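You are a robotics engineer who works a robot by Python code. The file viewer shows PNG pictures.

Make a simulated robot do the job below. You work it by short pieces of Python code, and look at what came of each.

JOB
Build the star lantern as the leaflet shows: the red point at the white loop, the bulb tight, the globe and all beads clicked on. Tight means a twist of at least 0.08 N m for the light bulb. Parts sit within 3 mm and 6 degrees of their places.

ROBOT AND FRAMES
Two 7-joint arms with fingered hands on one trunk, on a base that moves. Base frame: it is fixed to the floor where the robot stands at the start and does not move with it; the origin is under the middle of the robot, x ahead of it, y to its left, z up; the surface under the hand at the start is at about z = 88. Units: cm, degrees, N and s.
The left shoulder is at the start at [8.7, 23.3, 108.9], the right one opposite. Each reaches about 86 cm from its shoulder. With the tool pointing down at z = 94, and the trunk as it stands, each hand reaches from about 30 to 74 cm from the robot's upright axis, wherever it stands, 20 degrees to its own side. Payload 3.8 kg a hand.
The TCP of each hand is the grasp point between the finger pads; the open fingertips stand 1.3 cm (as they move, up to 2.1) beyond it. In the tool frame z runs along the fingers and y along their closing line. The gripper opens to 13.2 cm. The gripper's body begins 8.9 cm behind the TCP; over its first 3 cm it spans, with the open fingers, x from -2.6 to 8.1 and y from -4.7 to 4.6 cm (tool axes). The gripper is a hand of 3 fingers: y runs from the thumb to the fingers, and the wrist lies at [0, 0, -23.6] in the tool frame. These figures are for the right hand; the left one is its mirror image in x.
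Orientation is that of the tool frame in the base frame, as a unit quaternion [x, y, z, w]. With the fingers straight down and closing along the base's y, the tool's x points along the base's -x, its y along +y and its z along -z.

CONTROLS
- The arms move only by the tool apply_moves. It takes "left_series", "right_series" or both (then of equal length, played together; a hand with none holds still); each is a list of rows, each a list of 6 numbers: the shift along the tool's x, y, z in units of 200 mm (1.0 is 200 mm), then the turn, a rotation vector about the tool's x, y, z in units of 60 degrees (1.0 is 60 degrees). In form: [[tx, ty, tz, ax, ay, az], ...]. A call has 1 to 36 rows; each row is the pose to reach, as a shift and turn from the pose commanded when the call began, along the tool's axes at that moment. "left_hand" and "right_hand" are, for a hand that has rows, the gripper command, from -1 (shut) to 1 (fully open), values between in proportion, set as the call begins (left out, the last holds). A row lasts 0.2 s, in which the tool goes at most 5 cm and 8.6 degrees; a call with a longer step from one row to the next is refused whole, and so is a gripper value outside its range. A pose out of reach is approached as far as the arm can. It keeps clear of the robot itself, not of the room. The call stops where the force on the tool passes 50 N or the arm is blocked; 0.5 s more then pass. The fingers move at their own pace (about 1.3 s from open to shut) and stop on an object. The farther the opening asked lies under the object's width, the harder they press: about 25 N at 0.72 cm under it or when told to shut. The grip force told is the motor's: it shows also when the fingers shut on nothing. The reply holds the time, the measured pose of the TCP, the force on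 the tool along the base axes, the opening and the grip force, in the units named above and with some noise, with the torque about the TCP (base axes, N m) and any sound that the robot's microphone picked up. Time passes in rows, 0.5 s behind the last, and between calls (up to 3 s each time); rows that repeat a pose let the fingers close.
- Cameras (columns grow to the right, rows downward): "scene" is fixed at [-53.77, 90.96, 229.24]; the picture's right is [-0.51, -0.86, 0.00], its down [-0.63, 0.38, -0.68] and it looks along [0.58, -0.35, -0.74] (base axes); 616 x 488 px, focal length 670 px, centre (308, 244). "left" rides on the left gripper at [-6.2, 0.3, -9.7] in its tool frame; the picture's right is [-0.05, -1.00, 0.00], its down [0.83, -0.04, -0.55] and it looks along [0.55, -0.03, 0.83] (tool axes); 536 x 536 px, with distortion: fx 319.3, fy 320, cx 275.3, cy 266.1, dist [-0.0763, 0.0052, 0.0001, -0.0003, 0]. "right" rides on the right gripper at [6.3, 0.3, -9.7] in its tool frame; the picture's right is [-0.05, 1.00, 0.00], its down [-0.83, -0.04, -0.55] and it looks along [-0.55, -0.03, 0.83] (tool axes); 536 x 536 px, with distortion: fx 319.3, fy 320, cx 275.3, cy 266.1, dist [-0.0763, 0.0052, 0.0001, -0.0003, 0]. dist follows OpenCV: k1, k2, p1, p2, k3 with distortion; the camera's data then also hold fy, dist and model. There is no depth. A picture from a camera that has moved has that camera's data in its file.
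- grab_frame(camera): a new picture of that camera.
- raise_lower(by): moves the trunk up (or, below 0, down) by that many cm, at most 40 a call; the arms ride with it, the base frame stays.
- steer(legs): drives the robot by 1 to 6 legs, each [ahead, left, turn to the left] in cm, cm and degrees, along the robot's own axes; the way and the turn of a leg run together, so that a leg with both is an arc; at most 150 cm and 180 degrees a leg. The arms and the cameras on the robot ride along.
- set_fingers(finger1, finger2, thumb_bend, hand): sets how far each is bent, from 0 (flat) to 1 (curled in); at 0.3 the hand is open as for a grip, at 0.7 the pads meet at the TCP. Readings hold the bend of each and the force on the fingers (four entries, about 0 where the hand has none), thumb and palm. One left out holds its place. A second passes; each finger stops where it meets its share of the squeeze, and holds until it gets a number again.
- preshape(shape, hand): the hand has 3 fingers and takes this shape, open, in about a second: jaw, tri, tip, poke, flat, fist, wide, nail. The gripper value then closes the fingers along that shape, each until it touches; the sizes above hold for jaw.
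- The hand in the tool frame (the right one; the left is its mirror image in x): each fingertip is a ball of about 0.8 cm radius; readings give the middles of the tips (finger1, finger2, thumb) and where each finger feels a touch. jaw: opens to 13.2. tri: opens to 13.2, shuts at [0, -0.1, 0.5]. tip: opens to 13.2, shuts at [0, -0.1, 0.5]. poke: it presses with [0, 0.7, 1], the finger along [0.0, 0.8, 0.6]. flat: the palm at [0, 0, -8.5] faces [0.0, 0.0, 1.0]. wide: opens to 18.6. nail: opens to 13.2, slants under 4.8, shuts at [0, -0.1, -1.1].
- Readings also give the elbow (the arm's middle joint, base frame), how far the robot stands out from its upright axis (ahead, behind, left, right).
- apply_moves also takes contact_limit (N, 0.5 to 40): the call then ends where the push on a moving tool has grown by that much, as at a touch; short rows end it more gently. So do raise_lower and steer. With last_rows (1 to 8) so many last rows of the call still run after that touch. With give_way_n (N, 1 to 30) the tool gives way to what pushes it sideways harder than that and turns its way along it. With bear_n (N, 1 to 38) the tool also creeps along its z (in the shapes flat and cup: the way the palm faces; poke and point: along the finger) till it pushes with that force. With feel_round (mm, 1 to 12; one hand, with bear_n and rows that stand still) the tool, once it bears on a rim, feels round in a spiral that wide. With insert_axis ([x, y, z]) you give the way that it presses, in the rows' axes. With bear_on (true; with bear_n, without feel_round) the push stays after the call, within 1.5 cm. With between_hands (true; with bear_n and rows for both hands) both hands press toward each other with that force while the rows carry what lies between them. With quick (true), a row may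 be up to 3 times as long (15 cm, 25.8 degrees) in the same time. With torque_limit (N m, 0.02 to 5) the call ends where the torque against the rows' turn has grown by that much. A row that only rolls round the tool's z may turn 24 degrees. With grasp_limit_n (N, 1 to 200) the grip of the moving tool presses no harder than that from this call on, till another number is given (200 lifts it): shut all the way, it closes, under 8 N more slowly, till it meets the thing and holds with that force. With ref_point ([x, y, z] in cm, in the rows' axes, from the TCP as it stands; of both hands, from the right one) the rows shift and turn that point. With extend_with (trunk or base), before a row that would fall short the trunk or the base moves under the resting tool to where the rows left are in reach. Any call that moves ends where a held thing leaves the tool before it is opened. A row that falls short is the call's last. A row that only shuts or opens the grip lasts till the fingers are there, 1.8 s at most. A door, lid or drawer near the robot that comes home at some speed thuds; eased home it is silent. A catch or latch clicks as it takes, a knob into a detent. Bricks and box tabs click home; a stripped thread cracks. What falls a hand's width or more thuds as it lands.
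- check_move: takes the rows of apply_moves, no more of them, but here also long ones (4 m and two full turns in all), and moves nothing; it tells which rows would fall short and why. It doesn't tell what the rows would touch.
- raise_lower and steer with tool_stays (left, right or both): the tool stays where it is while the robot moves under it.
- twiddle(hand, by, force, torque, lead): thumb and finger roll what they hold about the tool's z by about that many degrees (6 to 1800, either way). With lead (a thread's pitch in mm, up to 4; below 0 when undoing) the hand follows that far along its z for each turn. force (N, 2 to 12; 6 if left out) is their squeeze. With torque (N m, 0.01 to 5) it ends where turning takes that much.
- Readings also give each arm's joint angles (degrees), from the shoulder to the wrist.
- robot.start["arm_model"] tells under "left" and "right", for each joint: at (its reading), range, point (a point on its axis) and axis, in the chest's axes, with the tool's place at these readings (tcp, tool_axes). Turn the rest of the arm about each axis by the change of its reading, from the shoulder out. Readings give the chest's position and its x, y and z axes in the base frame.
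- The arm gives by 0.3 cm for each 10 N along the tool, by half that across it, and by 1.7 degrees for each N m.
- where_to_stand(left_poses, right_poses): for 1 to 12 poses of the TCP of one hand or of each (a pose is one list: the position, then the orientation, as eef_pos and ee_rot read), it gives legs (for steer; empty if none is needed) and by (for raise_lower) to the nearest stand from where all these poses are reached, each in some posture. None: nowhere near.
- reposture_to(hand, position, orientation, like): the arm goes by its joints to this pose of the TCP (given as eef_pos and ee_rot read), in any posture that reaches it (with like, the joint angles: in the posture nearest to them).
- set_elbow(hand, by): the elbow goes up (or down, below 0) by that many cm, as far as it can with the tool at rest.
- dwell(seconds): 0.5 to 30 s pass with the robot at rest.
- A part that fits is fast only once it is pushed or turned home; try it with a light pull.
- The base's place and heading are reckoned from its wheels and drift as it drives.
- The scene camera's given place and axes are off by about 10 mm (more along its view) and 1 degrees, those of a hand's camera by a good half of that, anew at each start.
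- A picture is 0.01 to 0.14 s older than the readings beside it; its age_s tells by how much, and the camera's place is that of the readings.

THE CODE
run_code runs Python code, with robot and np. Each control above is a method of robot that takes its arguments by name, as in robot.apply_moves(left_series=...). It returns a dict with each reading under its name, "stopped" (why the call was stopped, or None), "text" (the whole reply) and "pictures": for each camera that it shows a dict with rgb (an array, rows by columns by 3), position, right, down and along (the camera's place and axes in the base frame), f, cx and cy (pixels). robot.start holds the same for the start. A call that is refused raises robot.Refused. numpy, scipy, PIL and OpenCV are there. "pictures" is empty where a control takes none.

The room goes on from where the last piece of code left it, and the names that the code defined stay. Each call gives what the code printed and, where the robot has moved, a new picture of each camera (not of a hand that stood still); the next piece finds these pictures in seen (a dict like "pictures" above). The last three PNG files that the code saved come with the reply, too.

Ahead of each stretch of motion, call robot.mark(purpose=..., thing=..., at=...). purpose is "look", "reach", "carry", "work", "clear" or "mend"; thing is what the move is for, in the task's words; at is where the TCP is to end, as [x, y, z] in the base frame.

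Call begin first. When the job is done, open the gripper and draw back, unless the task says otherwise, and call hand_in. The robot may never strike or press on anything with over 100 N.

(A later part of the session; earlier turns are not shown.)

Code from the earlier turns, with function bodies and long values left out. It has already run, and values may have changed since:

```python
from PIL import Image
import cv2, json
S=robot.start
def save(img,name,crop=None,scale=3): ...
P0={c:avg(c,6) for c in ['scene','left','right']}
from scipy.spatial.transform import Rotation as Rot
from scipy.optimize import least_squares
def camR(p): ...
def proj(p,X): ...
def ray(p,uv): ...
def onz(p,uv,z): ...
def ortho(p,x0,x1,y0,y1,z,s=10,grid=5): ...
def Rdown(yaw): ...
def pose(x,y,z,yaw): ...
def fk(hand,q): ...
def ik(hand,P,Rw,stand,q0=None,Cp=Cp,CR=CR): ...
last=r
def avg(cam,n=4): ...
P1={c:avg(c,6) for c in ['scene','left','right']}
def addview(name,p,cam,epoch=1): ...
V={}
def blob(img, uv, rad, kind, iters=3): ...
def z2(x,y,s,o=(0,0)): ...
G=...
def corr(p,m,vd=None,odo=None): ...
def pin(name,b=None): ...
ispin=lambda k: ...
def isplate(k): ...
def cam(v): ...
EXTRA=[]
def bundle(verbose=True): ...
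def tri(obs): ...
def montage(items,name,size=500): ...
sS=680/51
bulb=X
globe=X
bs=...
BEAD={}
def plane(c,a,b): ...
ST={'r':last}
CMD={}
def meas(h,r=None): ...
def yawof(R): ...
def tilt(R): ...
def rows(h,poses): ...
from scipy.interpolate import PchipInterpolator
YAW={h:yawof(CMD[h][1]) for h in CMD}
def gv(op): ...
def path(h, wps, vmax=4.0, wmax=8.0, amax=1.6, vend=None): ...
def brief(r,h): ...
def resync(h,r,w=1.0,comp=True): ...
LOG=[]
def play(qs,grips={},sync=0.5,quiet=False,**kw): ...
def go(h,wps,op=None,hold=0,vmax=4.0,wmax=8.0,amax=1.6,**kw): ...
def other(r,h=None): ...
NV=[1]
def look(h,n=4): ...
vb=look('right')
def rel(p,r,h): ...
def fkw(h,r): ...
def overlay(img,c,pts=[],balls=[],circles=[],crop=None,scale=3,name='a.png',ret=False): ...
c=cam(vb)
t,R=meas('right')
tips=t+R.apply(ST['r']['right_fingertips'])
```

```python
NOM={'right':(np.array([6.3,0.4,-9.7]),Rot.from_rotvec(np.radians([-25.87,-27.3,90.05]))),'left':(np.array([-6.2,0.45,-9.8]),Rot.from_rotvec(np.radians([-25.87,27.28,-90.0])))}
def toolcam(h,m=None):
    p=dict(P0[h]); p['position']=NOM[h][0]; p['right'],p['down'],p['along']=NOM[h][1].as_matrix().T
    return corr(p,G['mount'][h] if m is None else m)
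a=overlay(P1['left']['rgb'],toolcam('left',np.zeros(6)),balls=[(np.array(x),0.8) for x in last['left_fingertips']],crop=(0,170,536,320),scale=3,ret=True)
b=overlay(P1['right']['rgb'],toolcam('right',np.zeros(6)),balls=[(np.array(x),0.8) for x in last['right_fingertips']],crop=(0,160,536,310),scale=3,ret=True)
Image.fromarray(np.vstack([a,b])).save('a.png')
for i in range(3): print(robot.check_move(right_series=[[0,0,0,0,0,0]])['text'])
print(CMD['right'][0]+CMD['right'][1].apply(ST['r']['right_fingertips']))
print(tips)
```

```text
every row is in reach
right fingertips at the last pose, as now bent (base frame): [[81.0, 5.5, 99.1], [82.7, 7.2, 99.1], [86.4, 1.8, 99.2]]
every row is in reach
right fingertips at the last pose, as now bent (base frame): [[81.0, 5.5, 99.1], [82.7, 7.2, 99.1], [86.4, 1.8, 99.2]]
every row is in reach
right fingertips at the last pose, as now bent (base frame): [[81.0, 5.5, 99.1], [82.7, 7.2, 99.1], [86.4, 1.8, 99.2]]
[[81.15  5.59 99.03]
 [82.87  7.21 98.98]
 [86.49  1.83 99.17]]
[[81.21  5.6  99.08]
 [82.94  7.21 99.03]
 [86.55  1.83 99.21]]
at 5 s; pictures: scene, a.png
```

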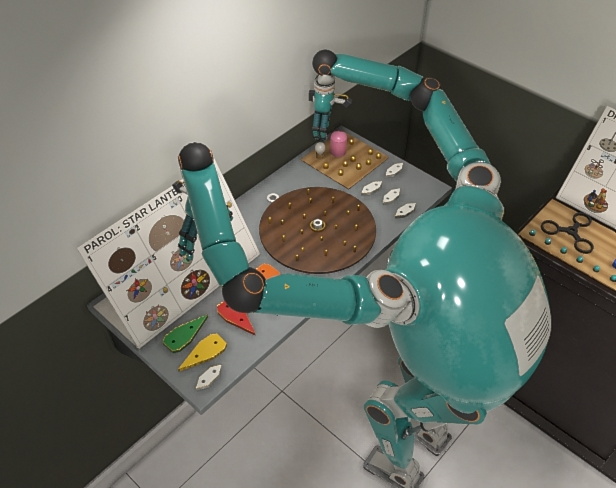

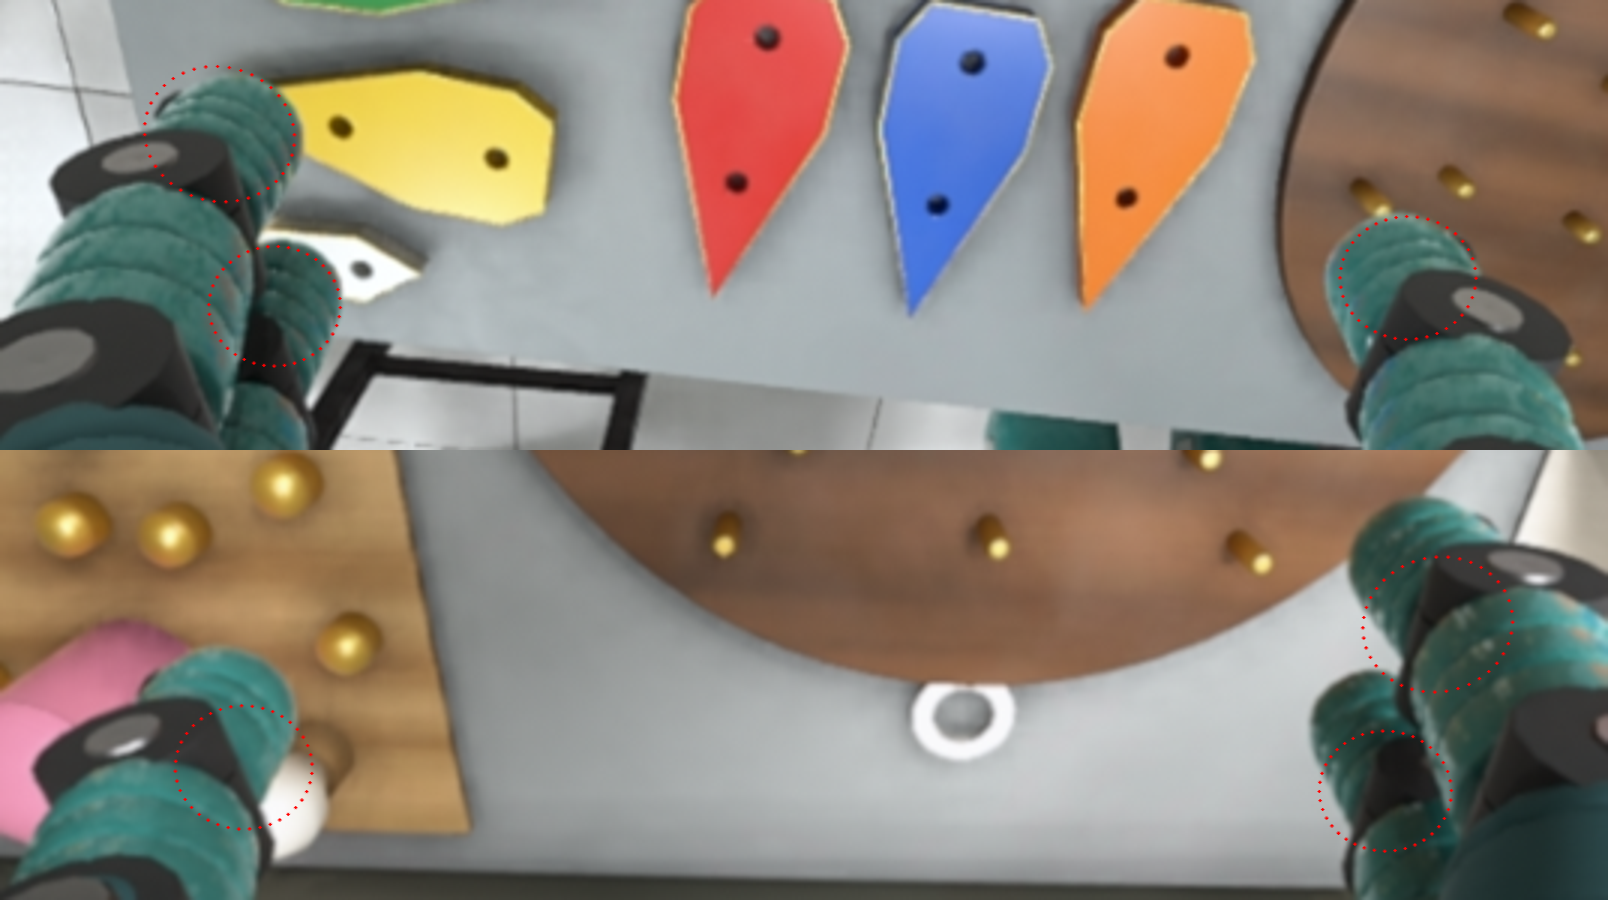

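```python
from scipy.ndimage import map_coordinates, gaussian_filter, gaussian_filter1d
def edges(img,pts,nrm,R=4,feat=None,sig=0.7):
    g=img.astype(np.float32) if feat is None else feat(img.astype(np.float32))
    if g.ndim==2: g=g[...,None]
    s=np.arange(-R,R+.01,.25); out=[];st=[]
    for p,n in zip(pts,nrm):
        tg=np.array([-n[1],n[0]]); prof=0
        for o in(-1,0,1):
            xy=p+o*tg+np.outer(s,n)
            prof=prof+np.stack([map_coordinates(g[...,k],[xy[:,1],xy[:,0]],order=1,mode='nearest') for k in range(g.shape[2])],1)/3
        d=np.linalg.norm(gaussian_filter1d(prof,sig*4,axis=0,order=1,mode='nearest'),axis=1)
        i=int(np.argmax(d[1:-1]))+1; den=d[i-1]-2*d[i]+d[i+1]; o=0.5*(d[i-1]-d[i+1])/den if den<0 else 0
        out.append(p+(s[i]+np.clip(o,-1,1)*.25)*n); st.append(d[i]*4)
    return np.array(out),np.array(st)
def arc_edges(img,cen,rx,ry,a0,a1,n=14,R=4):
    a=np.radians(np.linspace(a0,a1,n)); nr=np.c_[np.cos(a),-np.sin(a)]
    return edges(img,np.array(cen)+nr*[rx,ry],nr,R)[0]
TIPS=[]
def addtip(h,img,r,i,cen,rad,a0,a1):
    e=arc_edges(img,cen,rad[0],rad[1],a0,a1); TIPS.append((h,np.array(r[h+'_fingertips'][i]),e)); return e
def show(img,ptsl,crop,scale):
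    im=np.array(Image.fromarray(img).crop(crop).resize((int((crop[2]-crop[0])*scale),int((crop[3]-crop[1])*scale)),Image.BICUBIC))
    for q in np.vstack(ptsl):
        q=(q-np.array(crop[:2])+.5)*scale-.5; cv2.circle(im,(int(q[0]*16),int(q[1]*16)),24,(255,0,0),-1,cv2.LINE_AA,4)
    return im
im=vb['p']['rgb']; r=ST['r']
e1=[addtip('right',im,r,2,z2(535,958,4,(50,0)),(21.5,21.3),-30,85),addtip('right',im,r,0,z2(1229,815,4,(50,0)),(23,23),95,235),addtip('right',im,r,1,z2(1207,1037,4,(50,0)),(21,21),115,230)]
im2=P1['right']['rgb']
e2=[addtip('right',im2,last,2,z2(225,712-450,3,(0,160)),(23,21),-10,110),addtip('right',im2,last,0,z2(1425,566-450,3,(0,160)),(25,22.6),75,200),addtip('right',im2,last,1,z2(1378,732-450,3,(0,160)),(22,20),90,200)]
im3=P1['left']['rgb']
e3=[addtip('left',im3,last,2,z2(1395,278,3,(0,170)),(23,20.6),70,195),addtip('left',im3,last,0,z2(224,143,3,(0,170)),(26,22.6),-20,110),addtip('left',im3,last,1,z2(273,303,3,(0,170)),(22,20.3),-20,90)]
Image.fromarray(np.vstack([show(im,e1,(0,160,536,310),3),show(im2,e2,(0,160,536,310),3),show(im3,e3,(0,170,536,320),3)])).save('a.png')
def tipres(g):
    out=[]
    for h,X,e in TIPS:
        c=toolcam(h,g['mount'][h]); d=ray(c,e); w=X-c['position']
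        out.append(np.linalg.norm(np.cross(d,w),axis=1)-0.8)
    return out
EXTRA[:]=[lambda g: np.concatenate(tipres(g))/0.12]
def nominal(p,r,h):
    t,R=meas(h,r); q=dict(p)
    Rp=Rot.from_matrix(camR(p))*NOM[h][1].inv(); Rm=Rot.from_rotvec((Rp*R.inv()).as_rotvec()*.5)*R
    tp=p['position']-Rp.apply(NOM[h][0]); tm=t+0.35*(tp-t)
    q['position']=tm+Rm.apply(NOM[h][0]); q['right'],q['down'],q['along']=(Rm*NOM[h][1]).as_matrix().T
    return q
for n,r_ in [('left0',S),('right0',S),('left1',last),('right1',last),(vb['name'],vb['read'])]:
    V[n]['raw']=V[n].get('raw',V[n]['p']); V[n]['read']=r_; V[n]['p']=nominal(V[n]['raw'],r_,V[n]['cam'])
def look(h,n=4):
    NV[0]+=1; nm='%s%d'%(h,NV[0]); raw=avg(h,n); v=addview(nm,nominal(raw,ST['r'],h),h); v['raw']=raw; v['read']=ST['r']; V[nm]=v; return v
# beads and tray corners as landmarks
for k,(a,b,c_) in bs.items():
    V['right0']['obs'][k]=np.array(z2(*a,4,(190,100))); V['scene1']['obs'][k]=np.array(z2(*b,7,(240,110)))
    if c_: V['right1']['obs'][k]=np.array(z2(*c_,4,(0,125)))
    G['free'][k]=BEAD[k]
V['right0']['obs']['B10']=np.array(z2(409,1208,4,(190,100))); G['free']['B10']=BEAD['B10']
for k,xy in dict(B1=(1305,89),B2=(1155,499),B9=(167,174),B10=(160,394)).items(): vb['obs'][k]=np.array(z2(*xy,4,(50,0)))
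vb['obs']['tc1']=np.array(z2(1034,981,4,(50,0))); V['right1']['obs']['tc1']=np.array(z2(1309-680,649,4,(0,125))); V['right0']['obs']['tc1']=np.array(z2(848,1150,4,(190,100))); G['free']['tc1']=np.array([86,10,88.2])
vb['obs']['tc2']=np.array(z2(90,343,2.5)); V['right0']['obs']['tc2']=np.array(z2(362,1262,4,(190,100))); G['free']['tc2']=np.array([91,-9,88.2])
vb['obs']['bulb']=np.array(z2(873,776,4,(50,0))); V['right0']['obs']['bulb']=np.array(z2(583,390,8,(300,355))); V['scene0']['obs']['bulb']=np.array(z2(203,365,sS,(305,120))); G['free']['bulb']=bulb
import inspect
bundle()
print([np.round(x,2) for x in tipres(G)])
for k in ['bulb','B1','B2','B9','B10','tc1','tc2']: print(k,G['free'][k])
```

```text
scene1 37 rms 0.18 [] None
left0 16 rms 0.09 [] [-0.02  0.01  0.02 -0.01  0.03  0.01]
left1 13 rms 0.04 [] [ 0.02 -0.   -0.01  0.02 -0.03  0.03]
right0 22 rms 0.20 [] [ 0.02 -0.01 -0.   -0.03  0.01 -0.06]
right1 19 rms 0.12 [] [-0.01  0.02 -0.04  0.03 -0.   -0.  ]
scene0 9 rms 0.11 [] None
right2 7 rms 0.11 [] [-0.01 -0.02  0.02 -0.03  0.    0.04]
left [-0.25 -0.02 -0.28 -0.19  1.12 -0.09] sd [0.05 0.05 0.05 0.18 0.12 0.11]
right [0.07 0.81 0.08 0.39 0.19 0.24] sd [0.03 0.03 0.05 0.11 0.12 0.11]
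scene [ 0.26 -1.01 -0.1  -1.09 -0.2  -0.65] sd [0.6  0.57 0.41 0.17 0.18 0.14]
odo [ 0.   -0.37  0.36]
board [58.72 21.15 17.16  5.21 11.02 10.22 13.83 90.47 91.08] sd [0.05 0.05 0.11 0.01 0.02 0.02 0.03 0.07 0.07]
zplate 89.30790672994037 0.06261920290864097
[array([ 0.04,  0.03,  0.03,  0.03,  0.03,  0.04,  0.04,  0.04,  0.05, -0.03,  0.07,  0.06,  0.06,  0.07]), array([-0.05, -0.03, -0.  ,  0.  ,  0.01,  0.01, -0.  , -0.02, -0.01, -0.  , -0.  ,  0.01, -0.01, -0.02]), array([-0.05, -0.05, -0.06, -0.07, -0.07, -0.07, -0.07, -0.06, -0.06, -0.06, -0.06, -0.05, -0.05, -0.05]), array([-0.02, -0.1 , -0.09, -0.09, -0.07, -0.06, -0.06, -0.04, -0.03, -0.02,  0.01,  0.01,  0.07,  0.09]), array([-0.1 , -0.08, -0.08, -0.06, -0.02, -0.01,  0.  ,  0.01,  0.03,  0.04,  0.04,  0.06,  0.06,  0.06]), array([0.03, 0.05, 0.05, 0.06, 0.05, 0.06, 0.06, 0.07, 0.06, 0.04, 0.03, 0.02, 0.01, 0.02]), array([ 0.09,  0.09,  0.08,  0.16, -0.05,  0.03,  0.  , -0.09, -0.08,  0.  ,  0.  , -0.  , -0.  ,  0.01]), array([ 0.03,  0.  , -0.  , -0.01, -0.02, -0.02, -0.04,  0.02, -0.05, -0.05, -0.13, -0.15, -0.18, -0.18]), array([-0.05, -0.07, -0.07, -0.05, -0.02,  0.  ,  0.02,  0.02,  0.03,  0.05,  0.05,  0.05,  0.06,  0.06])]
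bulb [84.96  4.57 92.53]
B1 [74.84  3.23 89.29]
B2 [79.78  5.56 89.33]
B9 [85.67 -7.7  89.4 ]
B10 [88.26 -6.43 89.51]
tc1 [87.16 10.45 88.53]
tc2 [92.93 -8.45 88.89]
at 5 s; pictures: a.png
```

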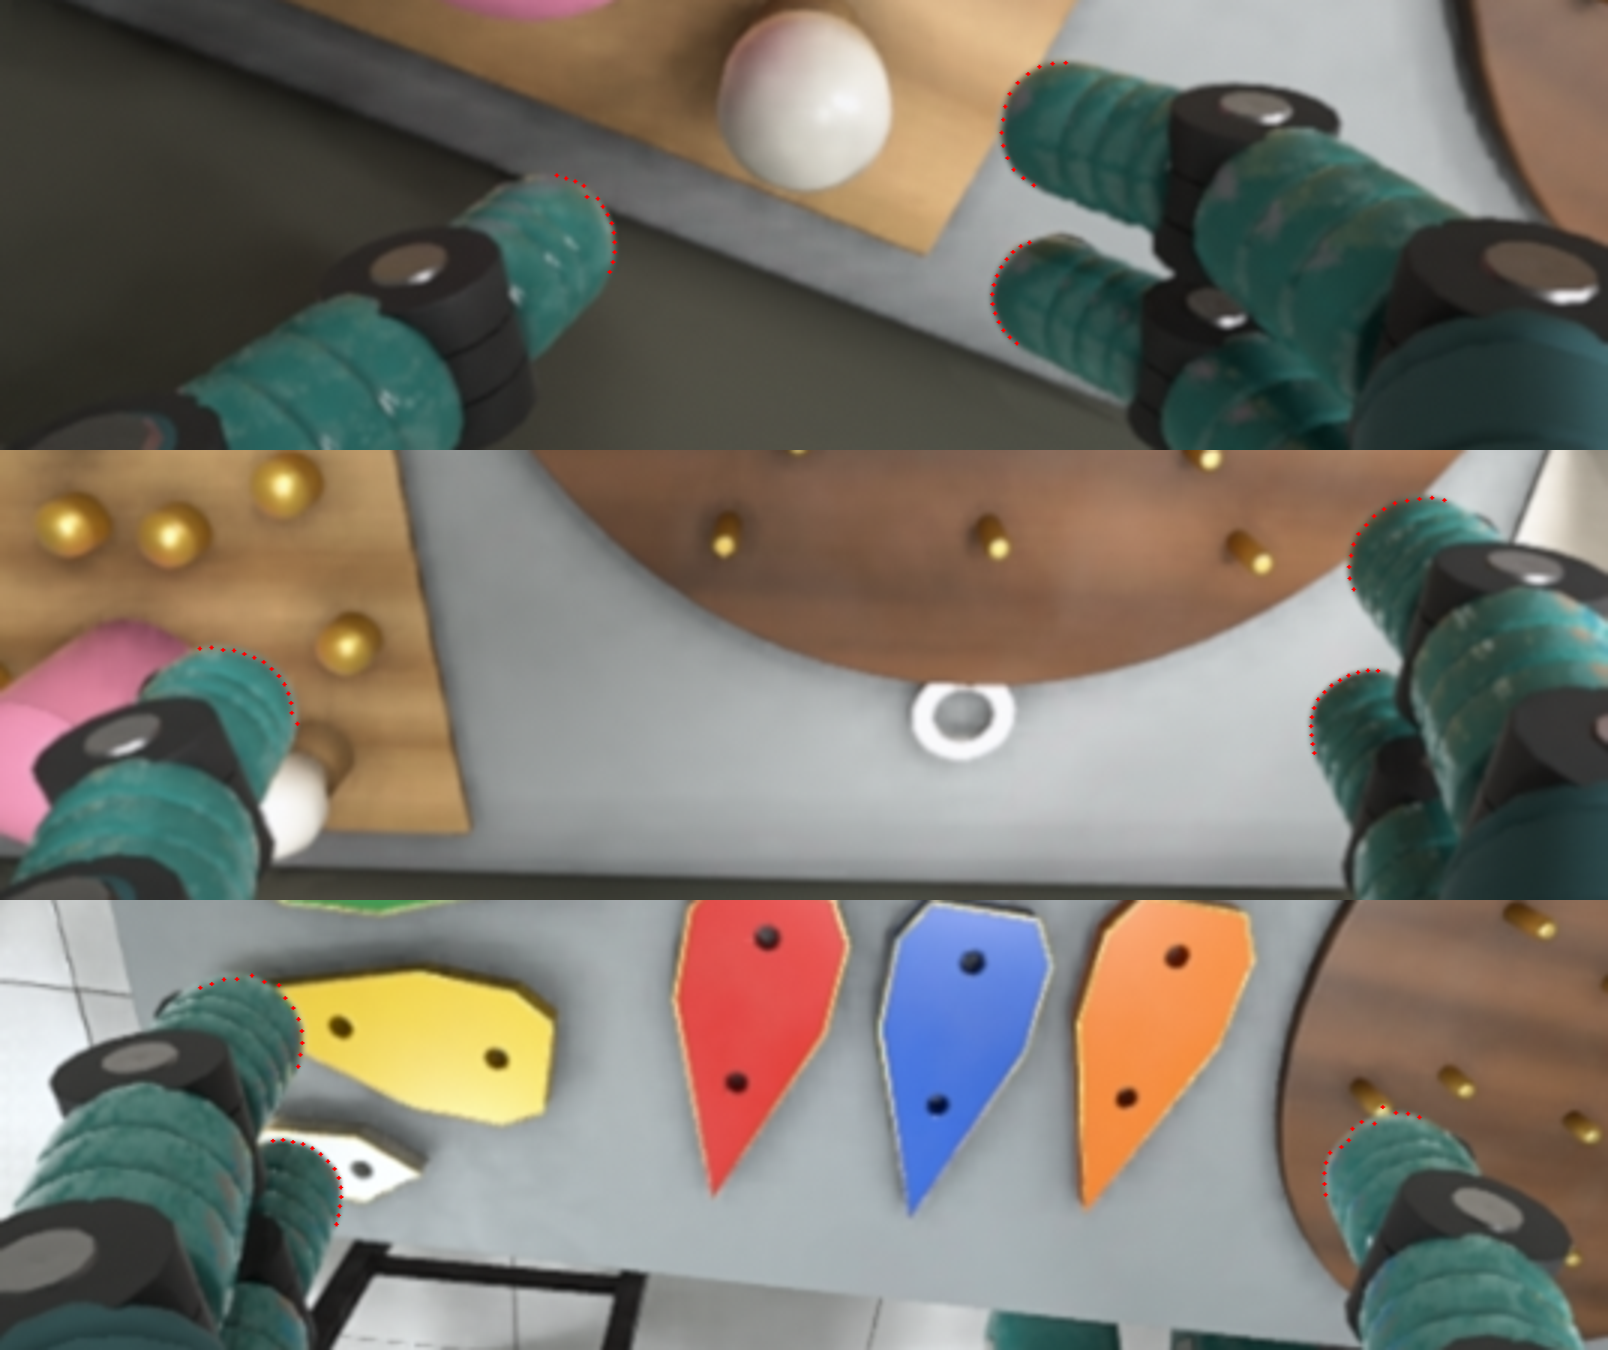

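```python
bulb=G['free']['bulb'].copy()
tg=bulb-Rdown(45).apply([0,-0.25,0.5])
print(tg)
robot.mark(purpose="reach",thing="light bulb",at=[float(x) for x in tg])
r=go('right',[(tg[0],tg[1],96.0,45),(*tg,45)],vmax=2.5,amax=1.2)
v3=look('right')
save(v3['p']['rgb'],'a.png',(100,100,450,360),4)
```

```text
[84.78  4.74 93.03]
right t 6.8 pos [84.79  4.8  93.03] yaw 44.82 tilt 0.11 F [-0.1, -0.5, 0.7] T [-0.02, -0.03, -0.01] open 4.7 grip 0.0 stopped None
   tips [[1.16, 3.22, 0.46], [-1.19, 3.21, 0.54], [0.02, -3.32, 0.38]] ff [0.0, 0.0, 0.0, 0.0, 0.1, 0.0] j [114.4, 63.6, -74.4, 72.0, 97.5, -95.2, -78.0] ["right joints allow a turn about the tool's z of: [250.0, -90.0]"] [("right joints allow a turn about the tool's z of", [250.0, -90.0])]
   off aim [ 0.01  0.06 -0.  ] rows 6
at 7 s; pictures: scene, right, a.png
```

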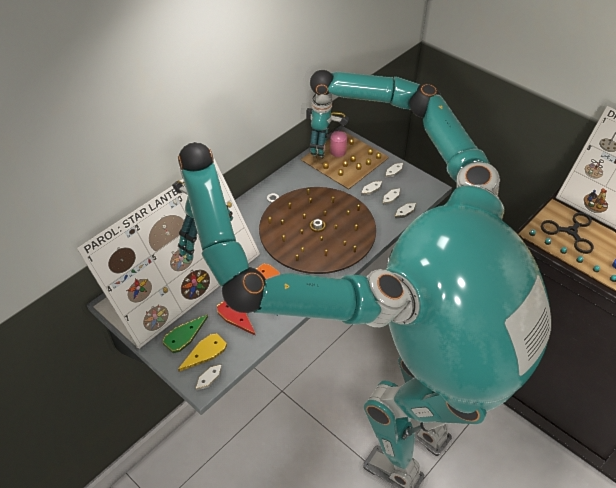

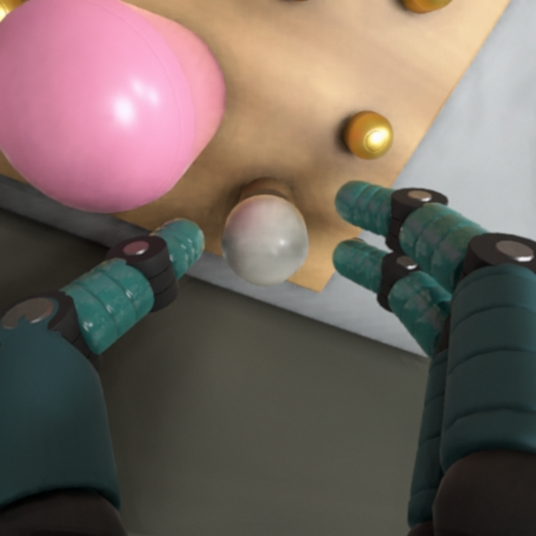

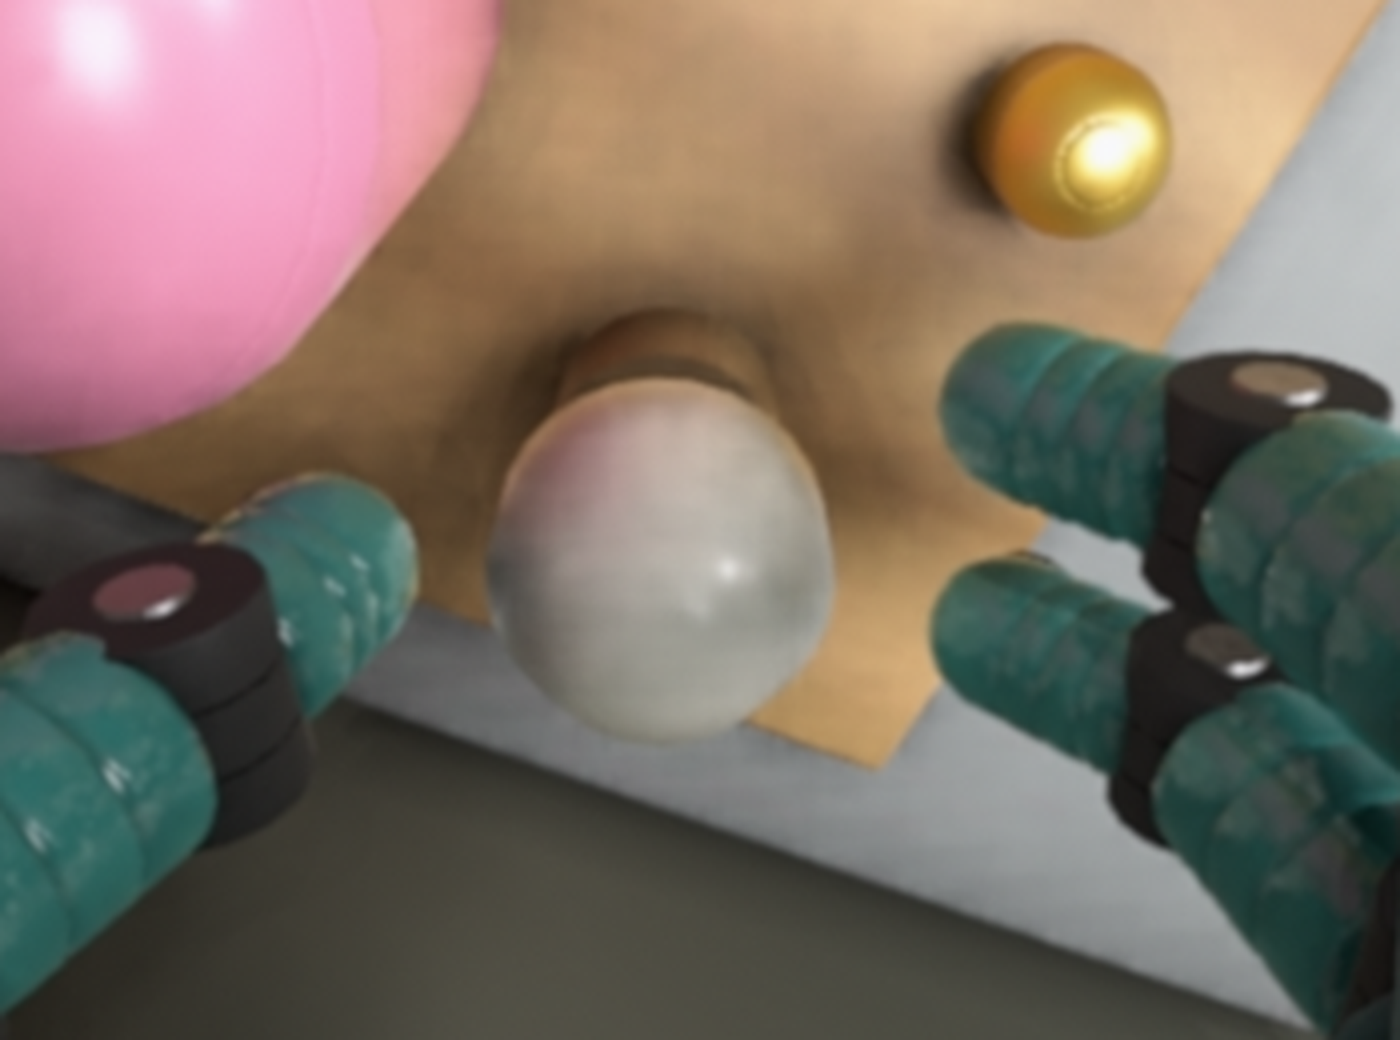

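```python
eb3=arc_edges(v3['p']['rgb'],z2(661,565,4,(100,100)),43.3,45,0,345,24,5)
eb2=arc_edges(vb['p']['rgb'],z2(873,776,4,(50,0)),29,30,0,345,24,4)
eb0=arc_edges(P0['right']['rgb'],z2(583,395,8,(300,355)),12.5,13,170,380,12,3)
def ell_res(x,c,e):
    s=np.array([1/x[3],1/x[3],1/x[4]]); d=ray(c,e)*s; d/=np.linalg.norm(d,axis=1,keepdims=True)
    return (np.linalg.norm(np.cross(d,(x[:3]-c['position'])*s),axis=1)-1)*x[3]
s=least_squares(lambda x:np.r_[ell_res(x,cam(v3),eb3),ell_res(x,cam(vb),eb2),ell_res(x,cam(V['right0']),eb0)],np.r_[bulb,1.6,1.6],loss='soft_l1',f_scale=.03)
print(s.x,s.fun)
t,R=meas('right'); print('in tool',R.inv().apply(s.x[:3]-t))
Image.fromarray(np.hstack([show(v3['p']['rgb'],[eb3],(205,180,325,300),5),show(vb['p']['rgb'],[eb2],(228,154,308,234),7.5),show(P0['right']['rgb'],[eb0],(343,370,403,430),10)])).save('a.png')
```

```text
[84.9   4.61 92.69  1.6   1.64] [ 0.03 -0.01  0.01  0.02 -0.01 -0.01 -0.02 -0.03 -0.04 -0.05 -0.07 -0.11 -0.04  0.02  0.02  0.03  0.06  0.13  0.05  0.04  0.09  0.06  0.1   0.09 -0.09 -0.09 -0.06 -0.01
  0.03  0.06  0.08  0.12  0.12  0.12  0.1   0.06  0.09  0.11  0.1  -0.05 -0.03 -0.05 -0.04 -0.06 -0.09 -0.08 -0.05 -0.06 -0.26 -0.01 -0.05 -0.04 -0.   -0.02 -0.04 -0.
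  0.01 -0.03  0.04  0.04]
in tool [ 0.05 -0.21  0.34]
at 7 s; pictures: a.png
```

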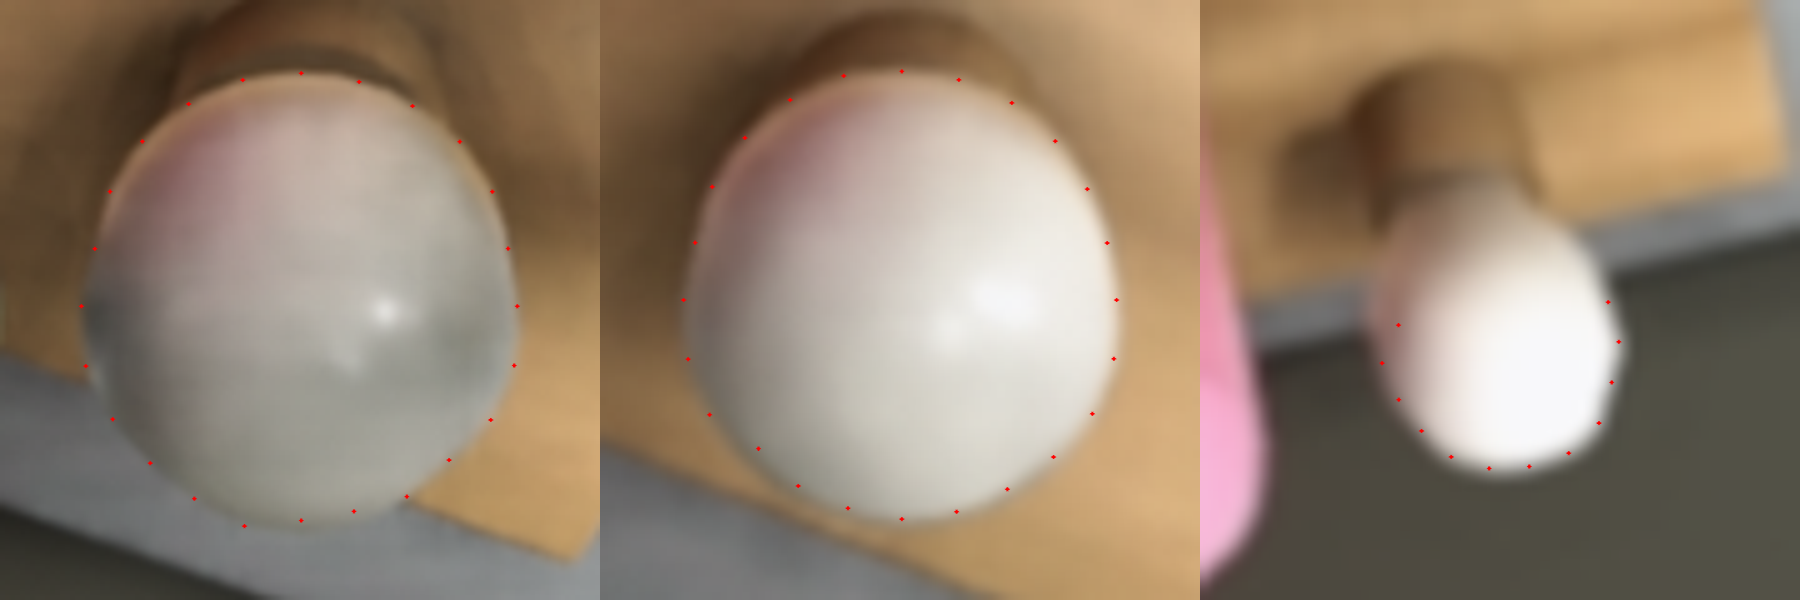

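```python
def here(h): return (*CMD[h][0],YAW[h])
def grip(h,op,n=1,**kw): return play({h:[np.array(here(h))]*n},{h:gv(op)},sync=0.3,**kw)
r=grip('right',0,grasp_limit_n=8)
v4=look('right')
save(v4['p']['rgb'],'a.png',(150,130,400,330),4)
```

```text
right t 8.3 pos [84.79  4.81 93.06] yaw 44.82 tilt 0.11 F [0.0, -1.1, 0.6] T [0.0, -0.01, -0.01] open 2.34 grip 5.5 stopped None
   tips [[1.2, 1.88, 0.5], [-1.11, 2.17, 0.51], [0.02, -2.1, 0.41]] ff [1.9, 3.4, 0.1, 0.1, 5.9, 0.0] j [114.4, 63.5, -74.4, 72.0, 97.5, -95.3, -78.0] ["right joints allow a turn about the tool's z of: [250.0, -90.0]"] [('right_touch', [[0.8, 1.45, 0.47], [-0.95, 1.54, 0.49], [-0.08, -1.41, 0.53]]), ("right joints allow a turn about the tool's z of", [250.0, -90.0])]
   off aim [0.   0.04 0.03] rows 1
at 8 s; pictures: scene, right, a.png
```

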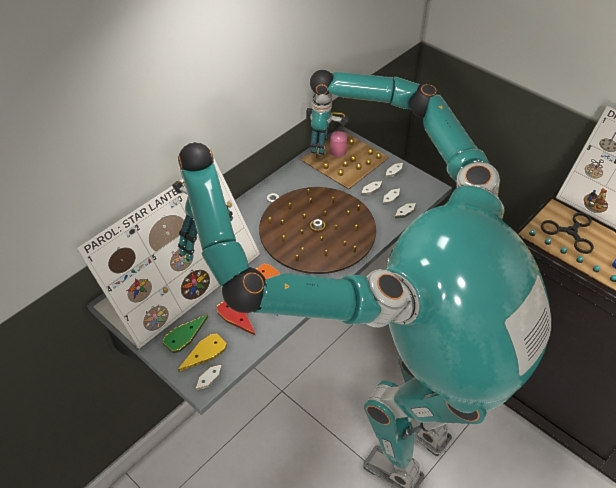

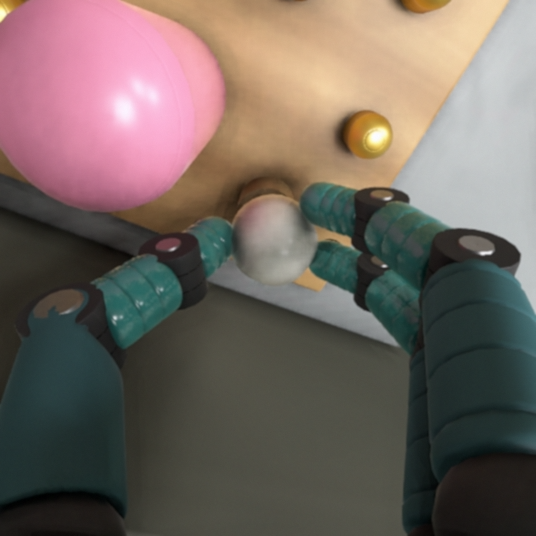

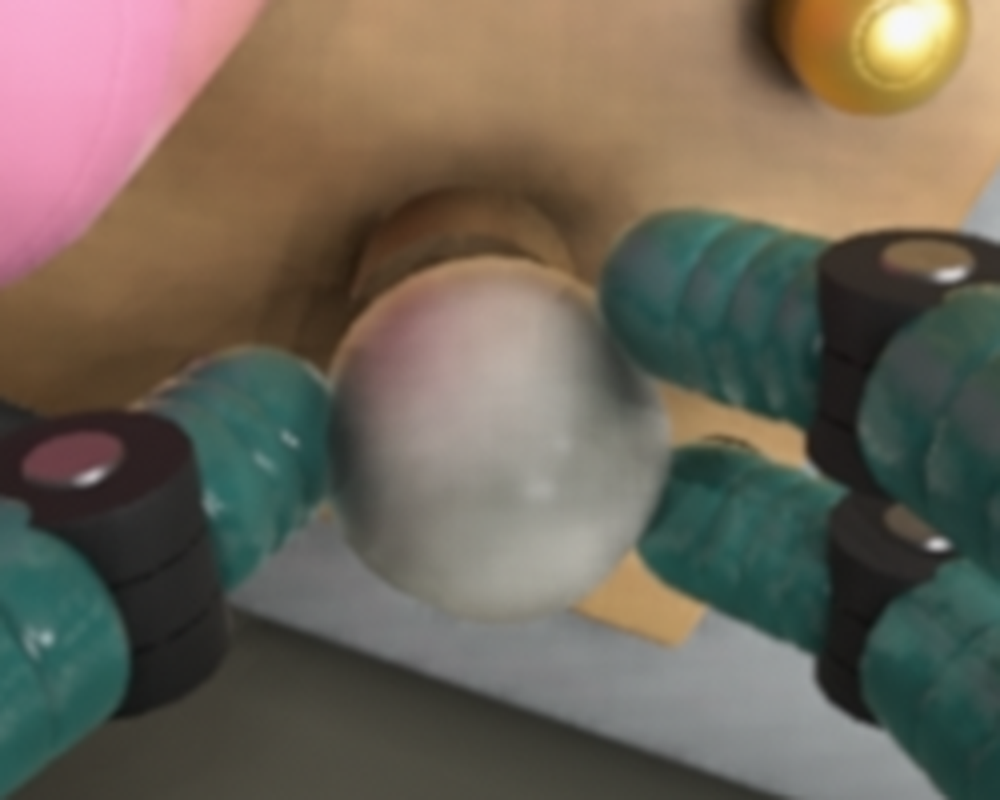

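```python
sx,sy=G['board'][:2]
p=CMD['right'][0].copy(); d=Rdown(45).apply([0,-0.15,0])
o=Rdown(45).apply([0,0.05,0])
robot.mark(purpose="carry",thing="light bulb",at=[float(sx),float(sy),94.0])
r=go('right',[(p[0]+d[0],p[1]+d[1],94.3,45),(p[0]+d[0],p[1]+d[1],96.2,45),(p[0]-4,p[1]+2.5,99.3,45),(sx+4,sy-2.5,99.3,45),(sx-o[0],sy-o[1],97.0,45)],vmax=3.6,amax=1.0,hold=1)
v5=look('right')
save(v5['p']['rgb'],'a.png',(150,110,400,330),5)
save(avg('scene')['rgb'],'b.png',(285,175,355,245),12)
```

```text
right t 11.7 pos [58.69 20.99 97.08] yaw 45.18 tilt 0.16 F [0.3, -1.2, -0.5] T [-0.05, 0.01, -0.04] open 2.29 grip 8.3 stopped None
   tips [[1.2, 1.88, 0.5], [-1.19, 2.11, 0.6], [0.0, -2.04, 0.42]] ff [3.6, 4.9, 0.0, 0.0, 8.3, 0.1] j [128.2, 47.0, -73.2, 103.4, 107.7, -93.8, -27.0] ["right joints allow a turn about the tool's z of: [220.0, -140.0]"] [('right_touch', [[0.82, 1.42, 0.5], [-1.05, 1.73, 0.5], [0.0, -1.36, 0.42]]), ("right joints allow a turn about the tool's z of", [220.0, -140.0])]
   off aim [-0.07 -0.13  0.08] rows 16
at 12 s; pictures: scene, right, a.png, b.png
```

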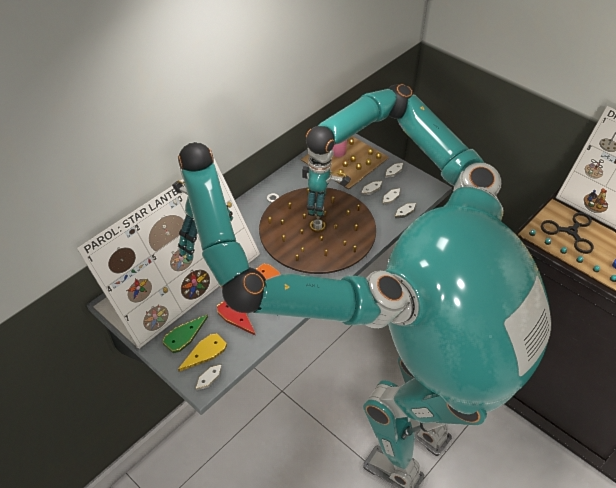

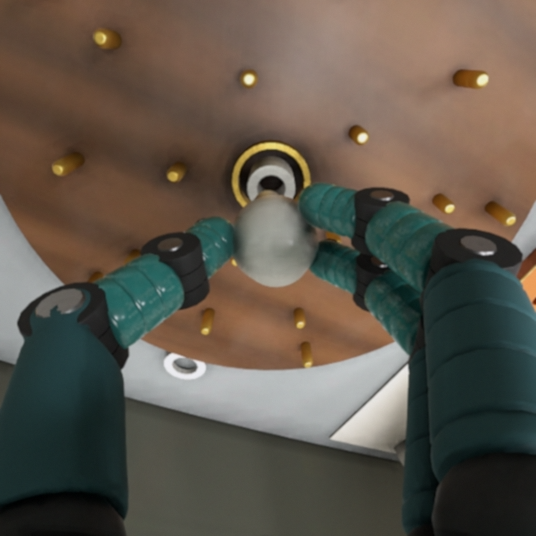

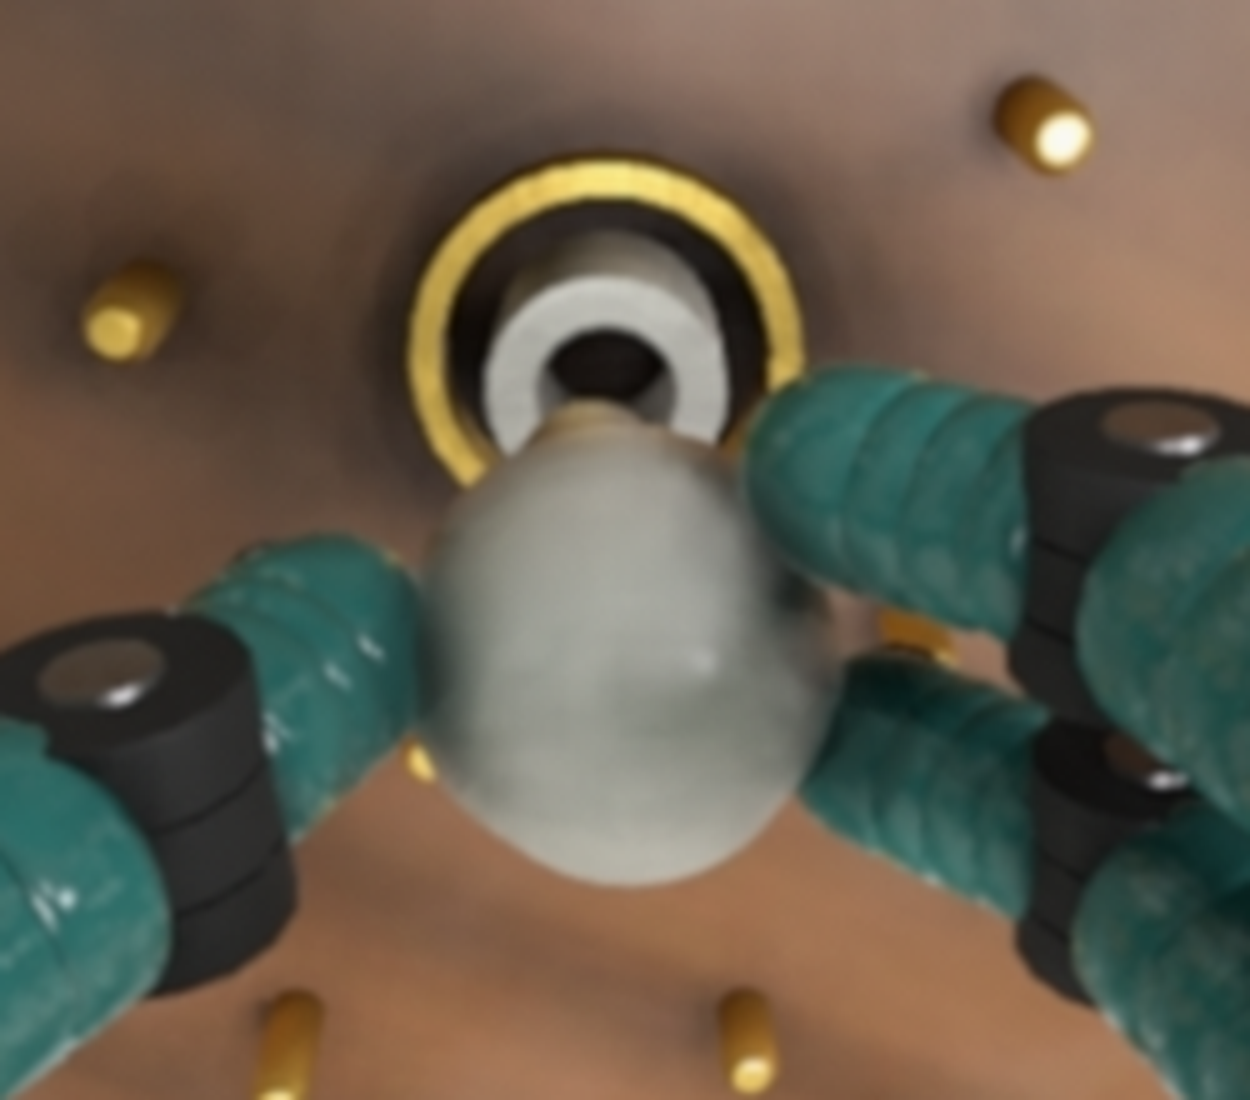

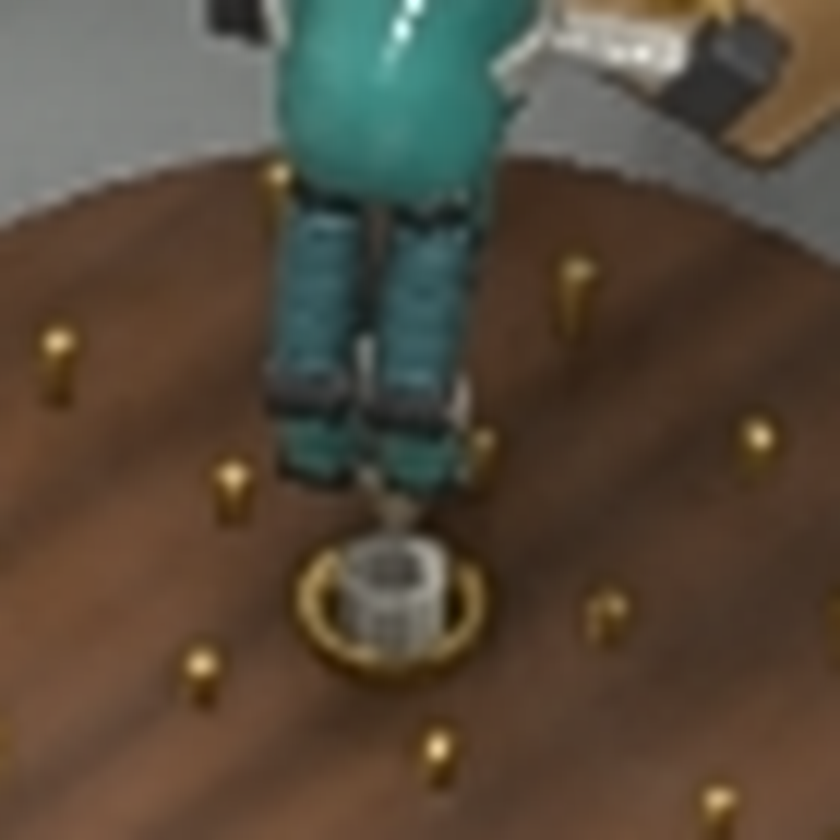

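```python
PINS=[a+str(k) for a in 'abcd' for k in range(5)]
COVERED=set()
def handmask(img):
    f=img.astype(np.float32)
    teal=(f[...,1]>f[...,0]*1.18+4)&(f[...,2]>f[...,0]*1.1+3)&(f[...,2]<f[...,1]*1.35)&(f[...,2]>f[...,1]*0.7)
    return cv2.morphologyEx(teal.astype(np.uint8),cv2.MORPH_OPEN,np.ones((3,3),np.uint8))
def autopins(v,skip=(),tol=4.0,only=None):
    c=cam(v); img=v['p']['rgb']; dm=cv2.distanceTransform(1-handmask(img),cv2.DIST_L2,3); got={}
    for k in (only or PINS):
        if k in skip or k in COVERED: continue
        X=pin(k); dep=(X-c['position'])@c['along']
        if dep<3: continue
        uv=proj(c,X)[0]
        if not(6<uv[0]<530 and 6<uv[1]<530) or np.linalg.norm(X-c['position'])>dep*1.75: continue
        rad=max(2.2,0.27*320/dep)
        if dm[int(uv[1]),int(uv[0])]<rad*1.5: continue
        b=blob(img,uv,rad,'bright')
        if b is None or np.linalg.norm(b-uv)>tol: continue
        col=img[int(round(b[1])),int(round(b[0]))].astype(float)
        if col[0]<135 or col[2]>col[1]+5 or col[1]<0.72*col[0]: continue
        got[k]=b
    v['obs'].update(got); return got
g=autopins(v5,tol=6); c=cam(v5); print({k:np.round(b-proj(c,pin(k))[0],1).tolist() for k,b in g.items()})
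for v_,d in [(v3,dict(B2=z2(1072,141,4,(100,100)),tc1=z2(878,771,4,(100,100))))]:
    for k,uv in d.items(): v_['obs'][k]=np.array(uv)
bundle()
c=cam(v5); B=G['board']
overlay(v5['p']['rgb'],c,pts=[pin(k) for k in PINS],circles=[(np.r_[B[:2],90.9],0.72),(np.r_[B[:2],90.9],1.27),(np.r_[B[:2],89.8],2.15)],crop=(30,10,536,400),scale=3)
overlay(v5['p']['rgb'],c,circles=[(np.r_[B[:2],90.9],0.72),(np.r_[B[:2],90.9],1.27),(np.r_[B[:2],89.8],2.15)],crop=(225,135,320,230),scale=12,name='b.png')
```

```text
{'a2': [-0.2, 1.7], 'a3': [-1.0, 1.6], 'a4': [-1.8, 2.5], 'b0': [-1.0, 2.2], 'b2': [0.5, 1.5], 'b4': [-1.5, 2.4], 'c0': [-0.5, 1.9], 'c1': [-0.0, 1.7], 'c3': [-0.9, 1.8], 'd0': [0.1, 3.6], 'd1': [0.1, 1.5]}
scene1 37 rms 0.19 [] None
left0 16 rms 0.11 [] [-0.03  0.01  0.03 -0.01  0.04  0.  ]
left1 13 rms 0.05 [] [ 0.03 -0.01 -0.02  0.02 -0.04  0.04]
right0 22 rms 0.21 [] [ 0.03 -0.01  0.01 -0.02 -0.01 -0.07]
right1 19 rms 0.12 [] [ 0.02  0.03 -0.    0.04 -0.05  0.02]
scene0 9 rms 0.12 [] None
right2 7 rms 0.10 [] [ 0.    0.05  0.05  0.01 -0.01  0.03]
right3 2 rms 0.10 [] [-0.03 -0.08 -0.02 -0.02  0.    0.02]
right5 11 rms 0.39 [('d0', [-0.2, -1.4])] [-0.02 -0.   -0.05 -0.06  0.06 -0.02]
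left [-0.26 -0.02 -0.29 -0.21  1.2  -0.06] sd [0.05 0.05 0.05 0.17 0.12 0.11]
right [0.06 0.82 0.1  0.42 0.29 0.27] sd [0.03 0.03 0.05 0.09 0.09 0.09]
scene [ 0.41 -1.21  0.14 -1.13 -0.26 -0.68] sd [0.6  0.57 0.4  0.17 0.18 0.13]
odo [ 0.07 -0.36  0.4 ]
board [58.76 21.18 17.21  5.21 11.   10.2  13.81 90.55 91.17] sd [0.04 0.04 0.09 0.01 0.02 0.02 0.02 0.06 0.06]
zplate 89.3638338703358 0.057450367742844295
at 12 s; pictures: a.png, b.png
```

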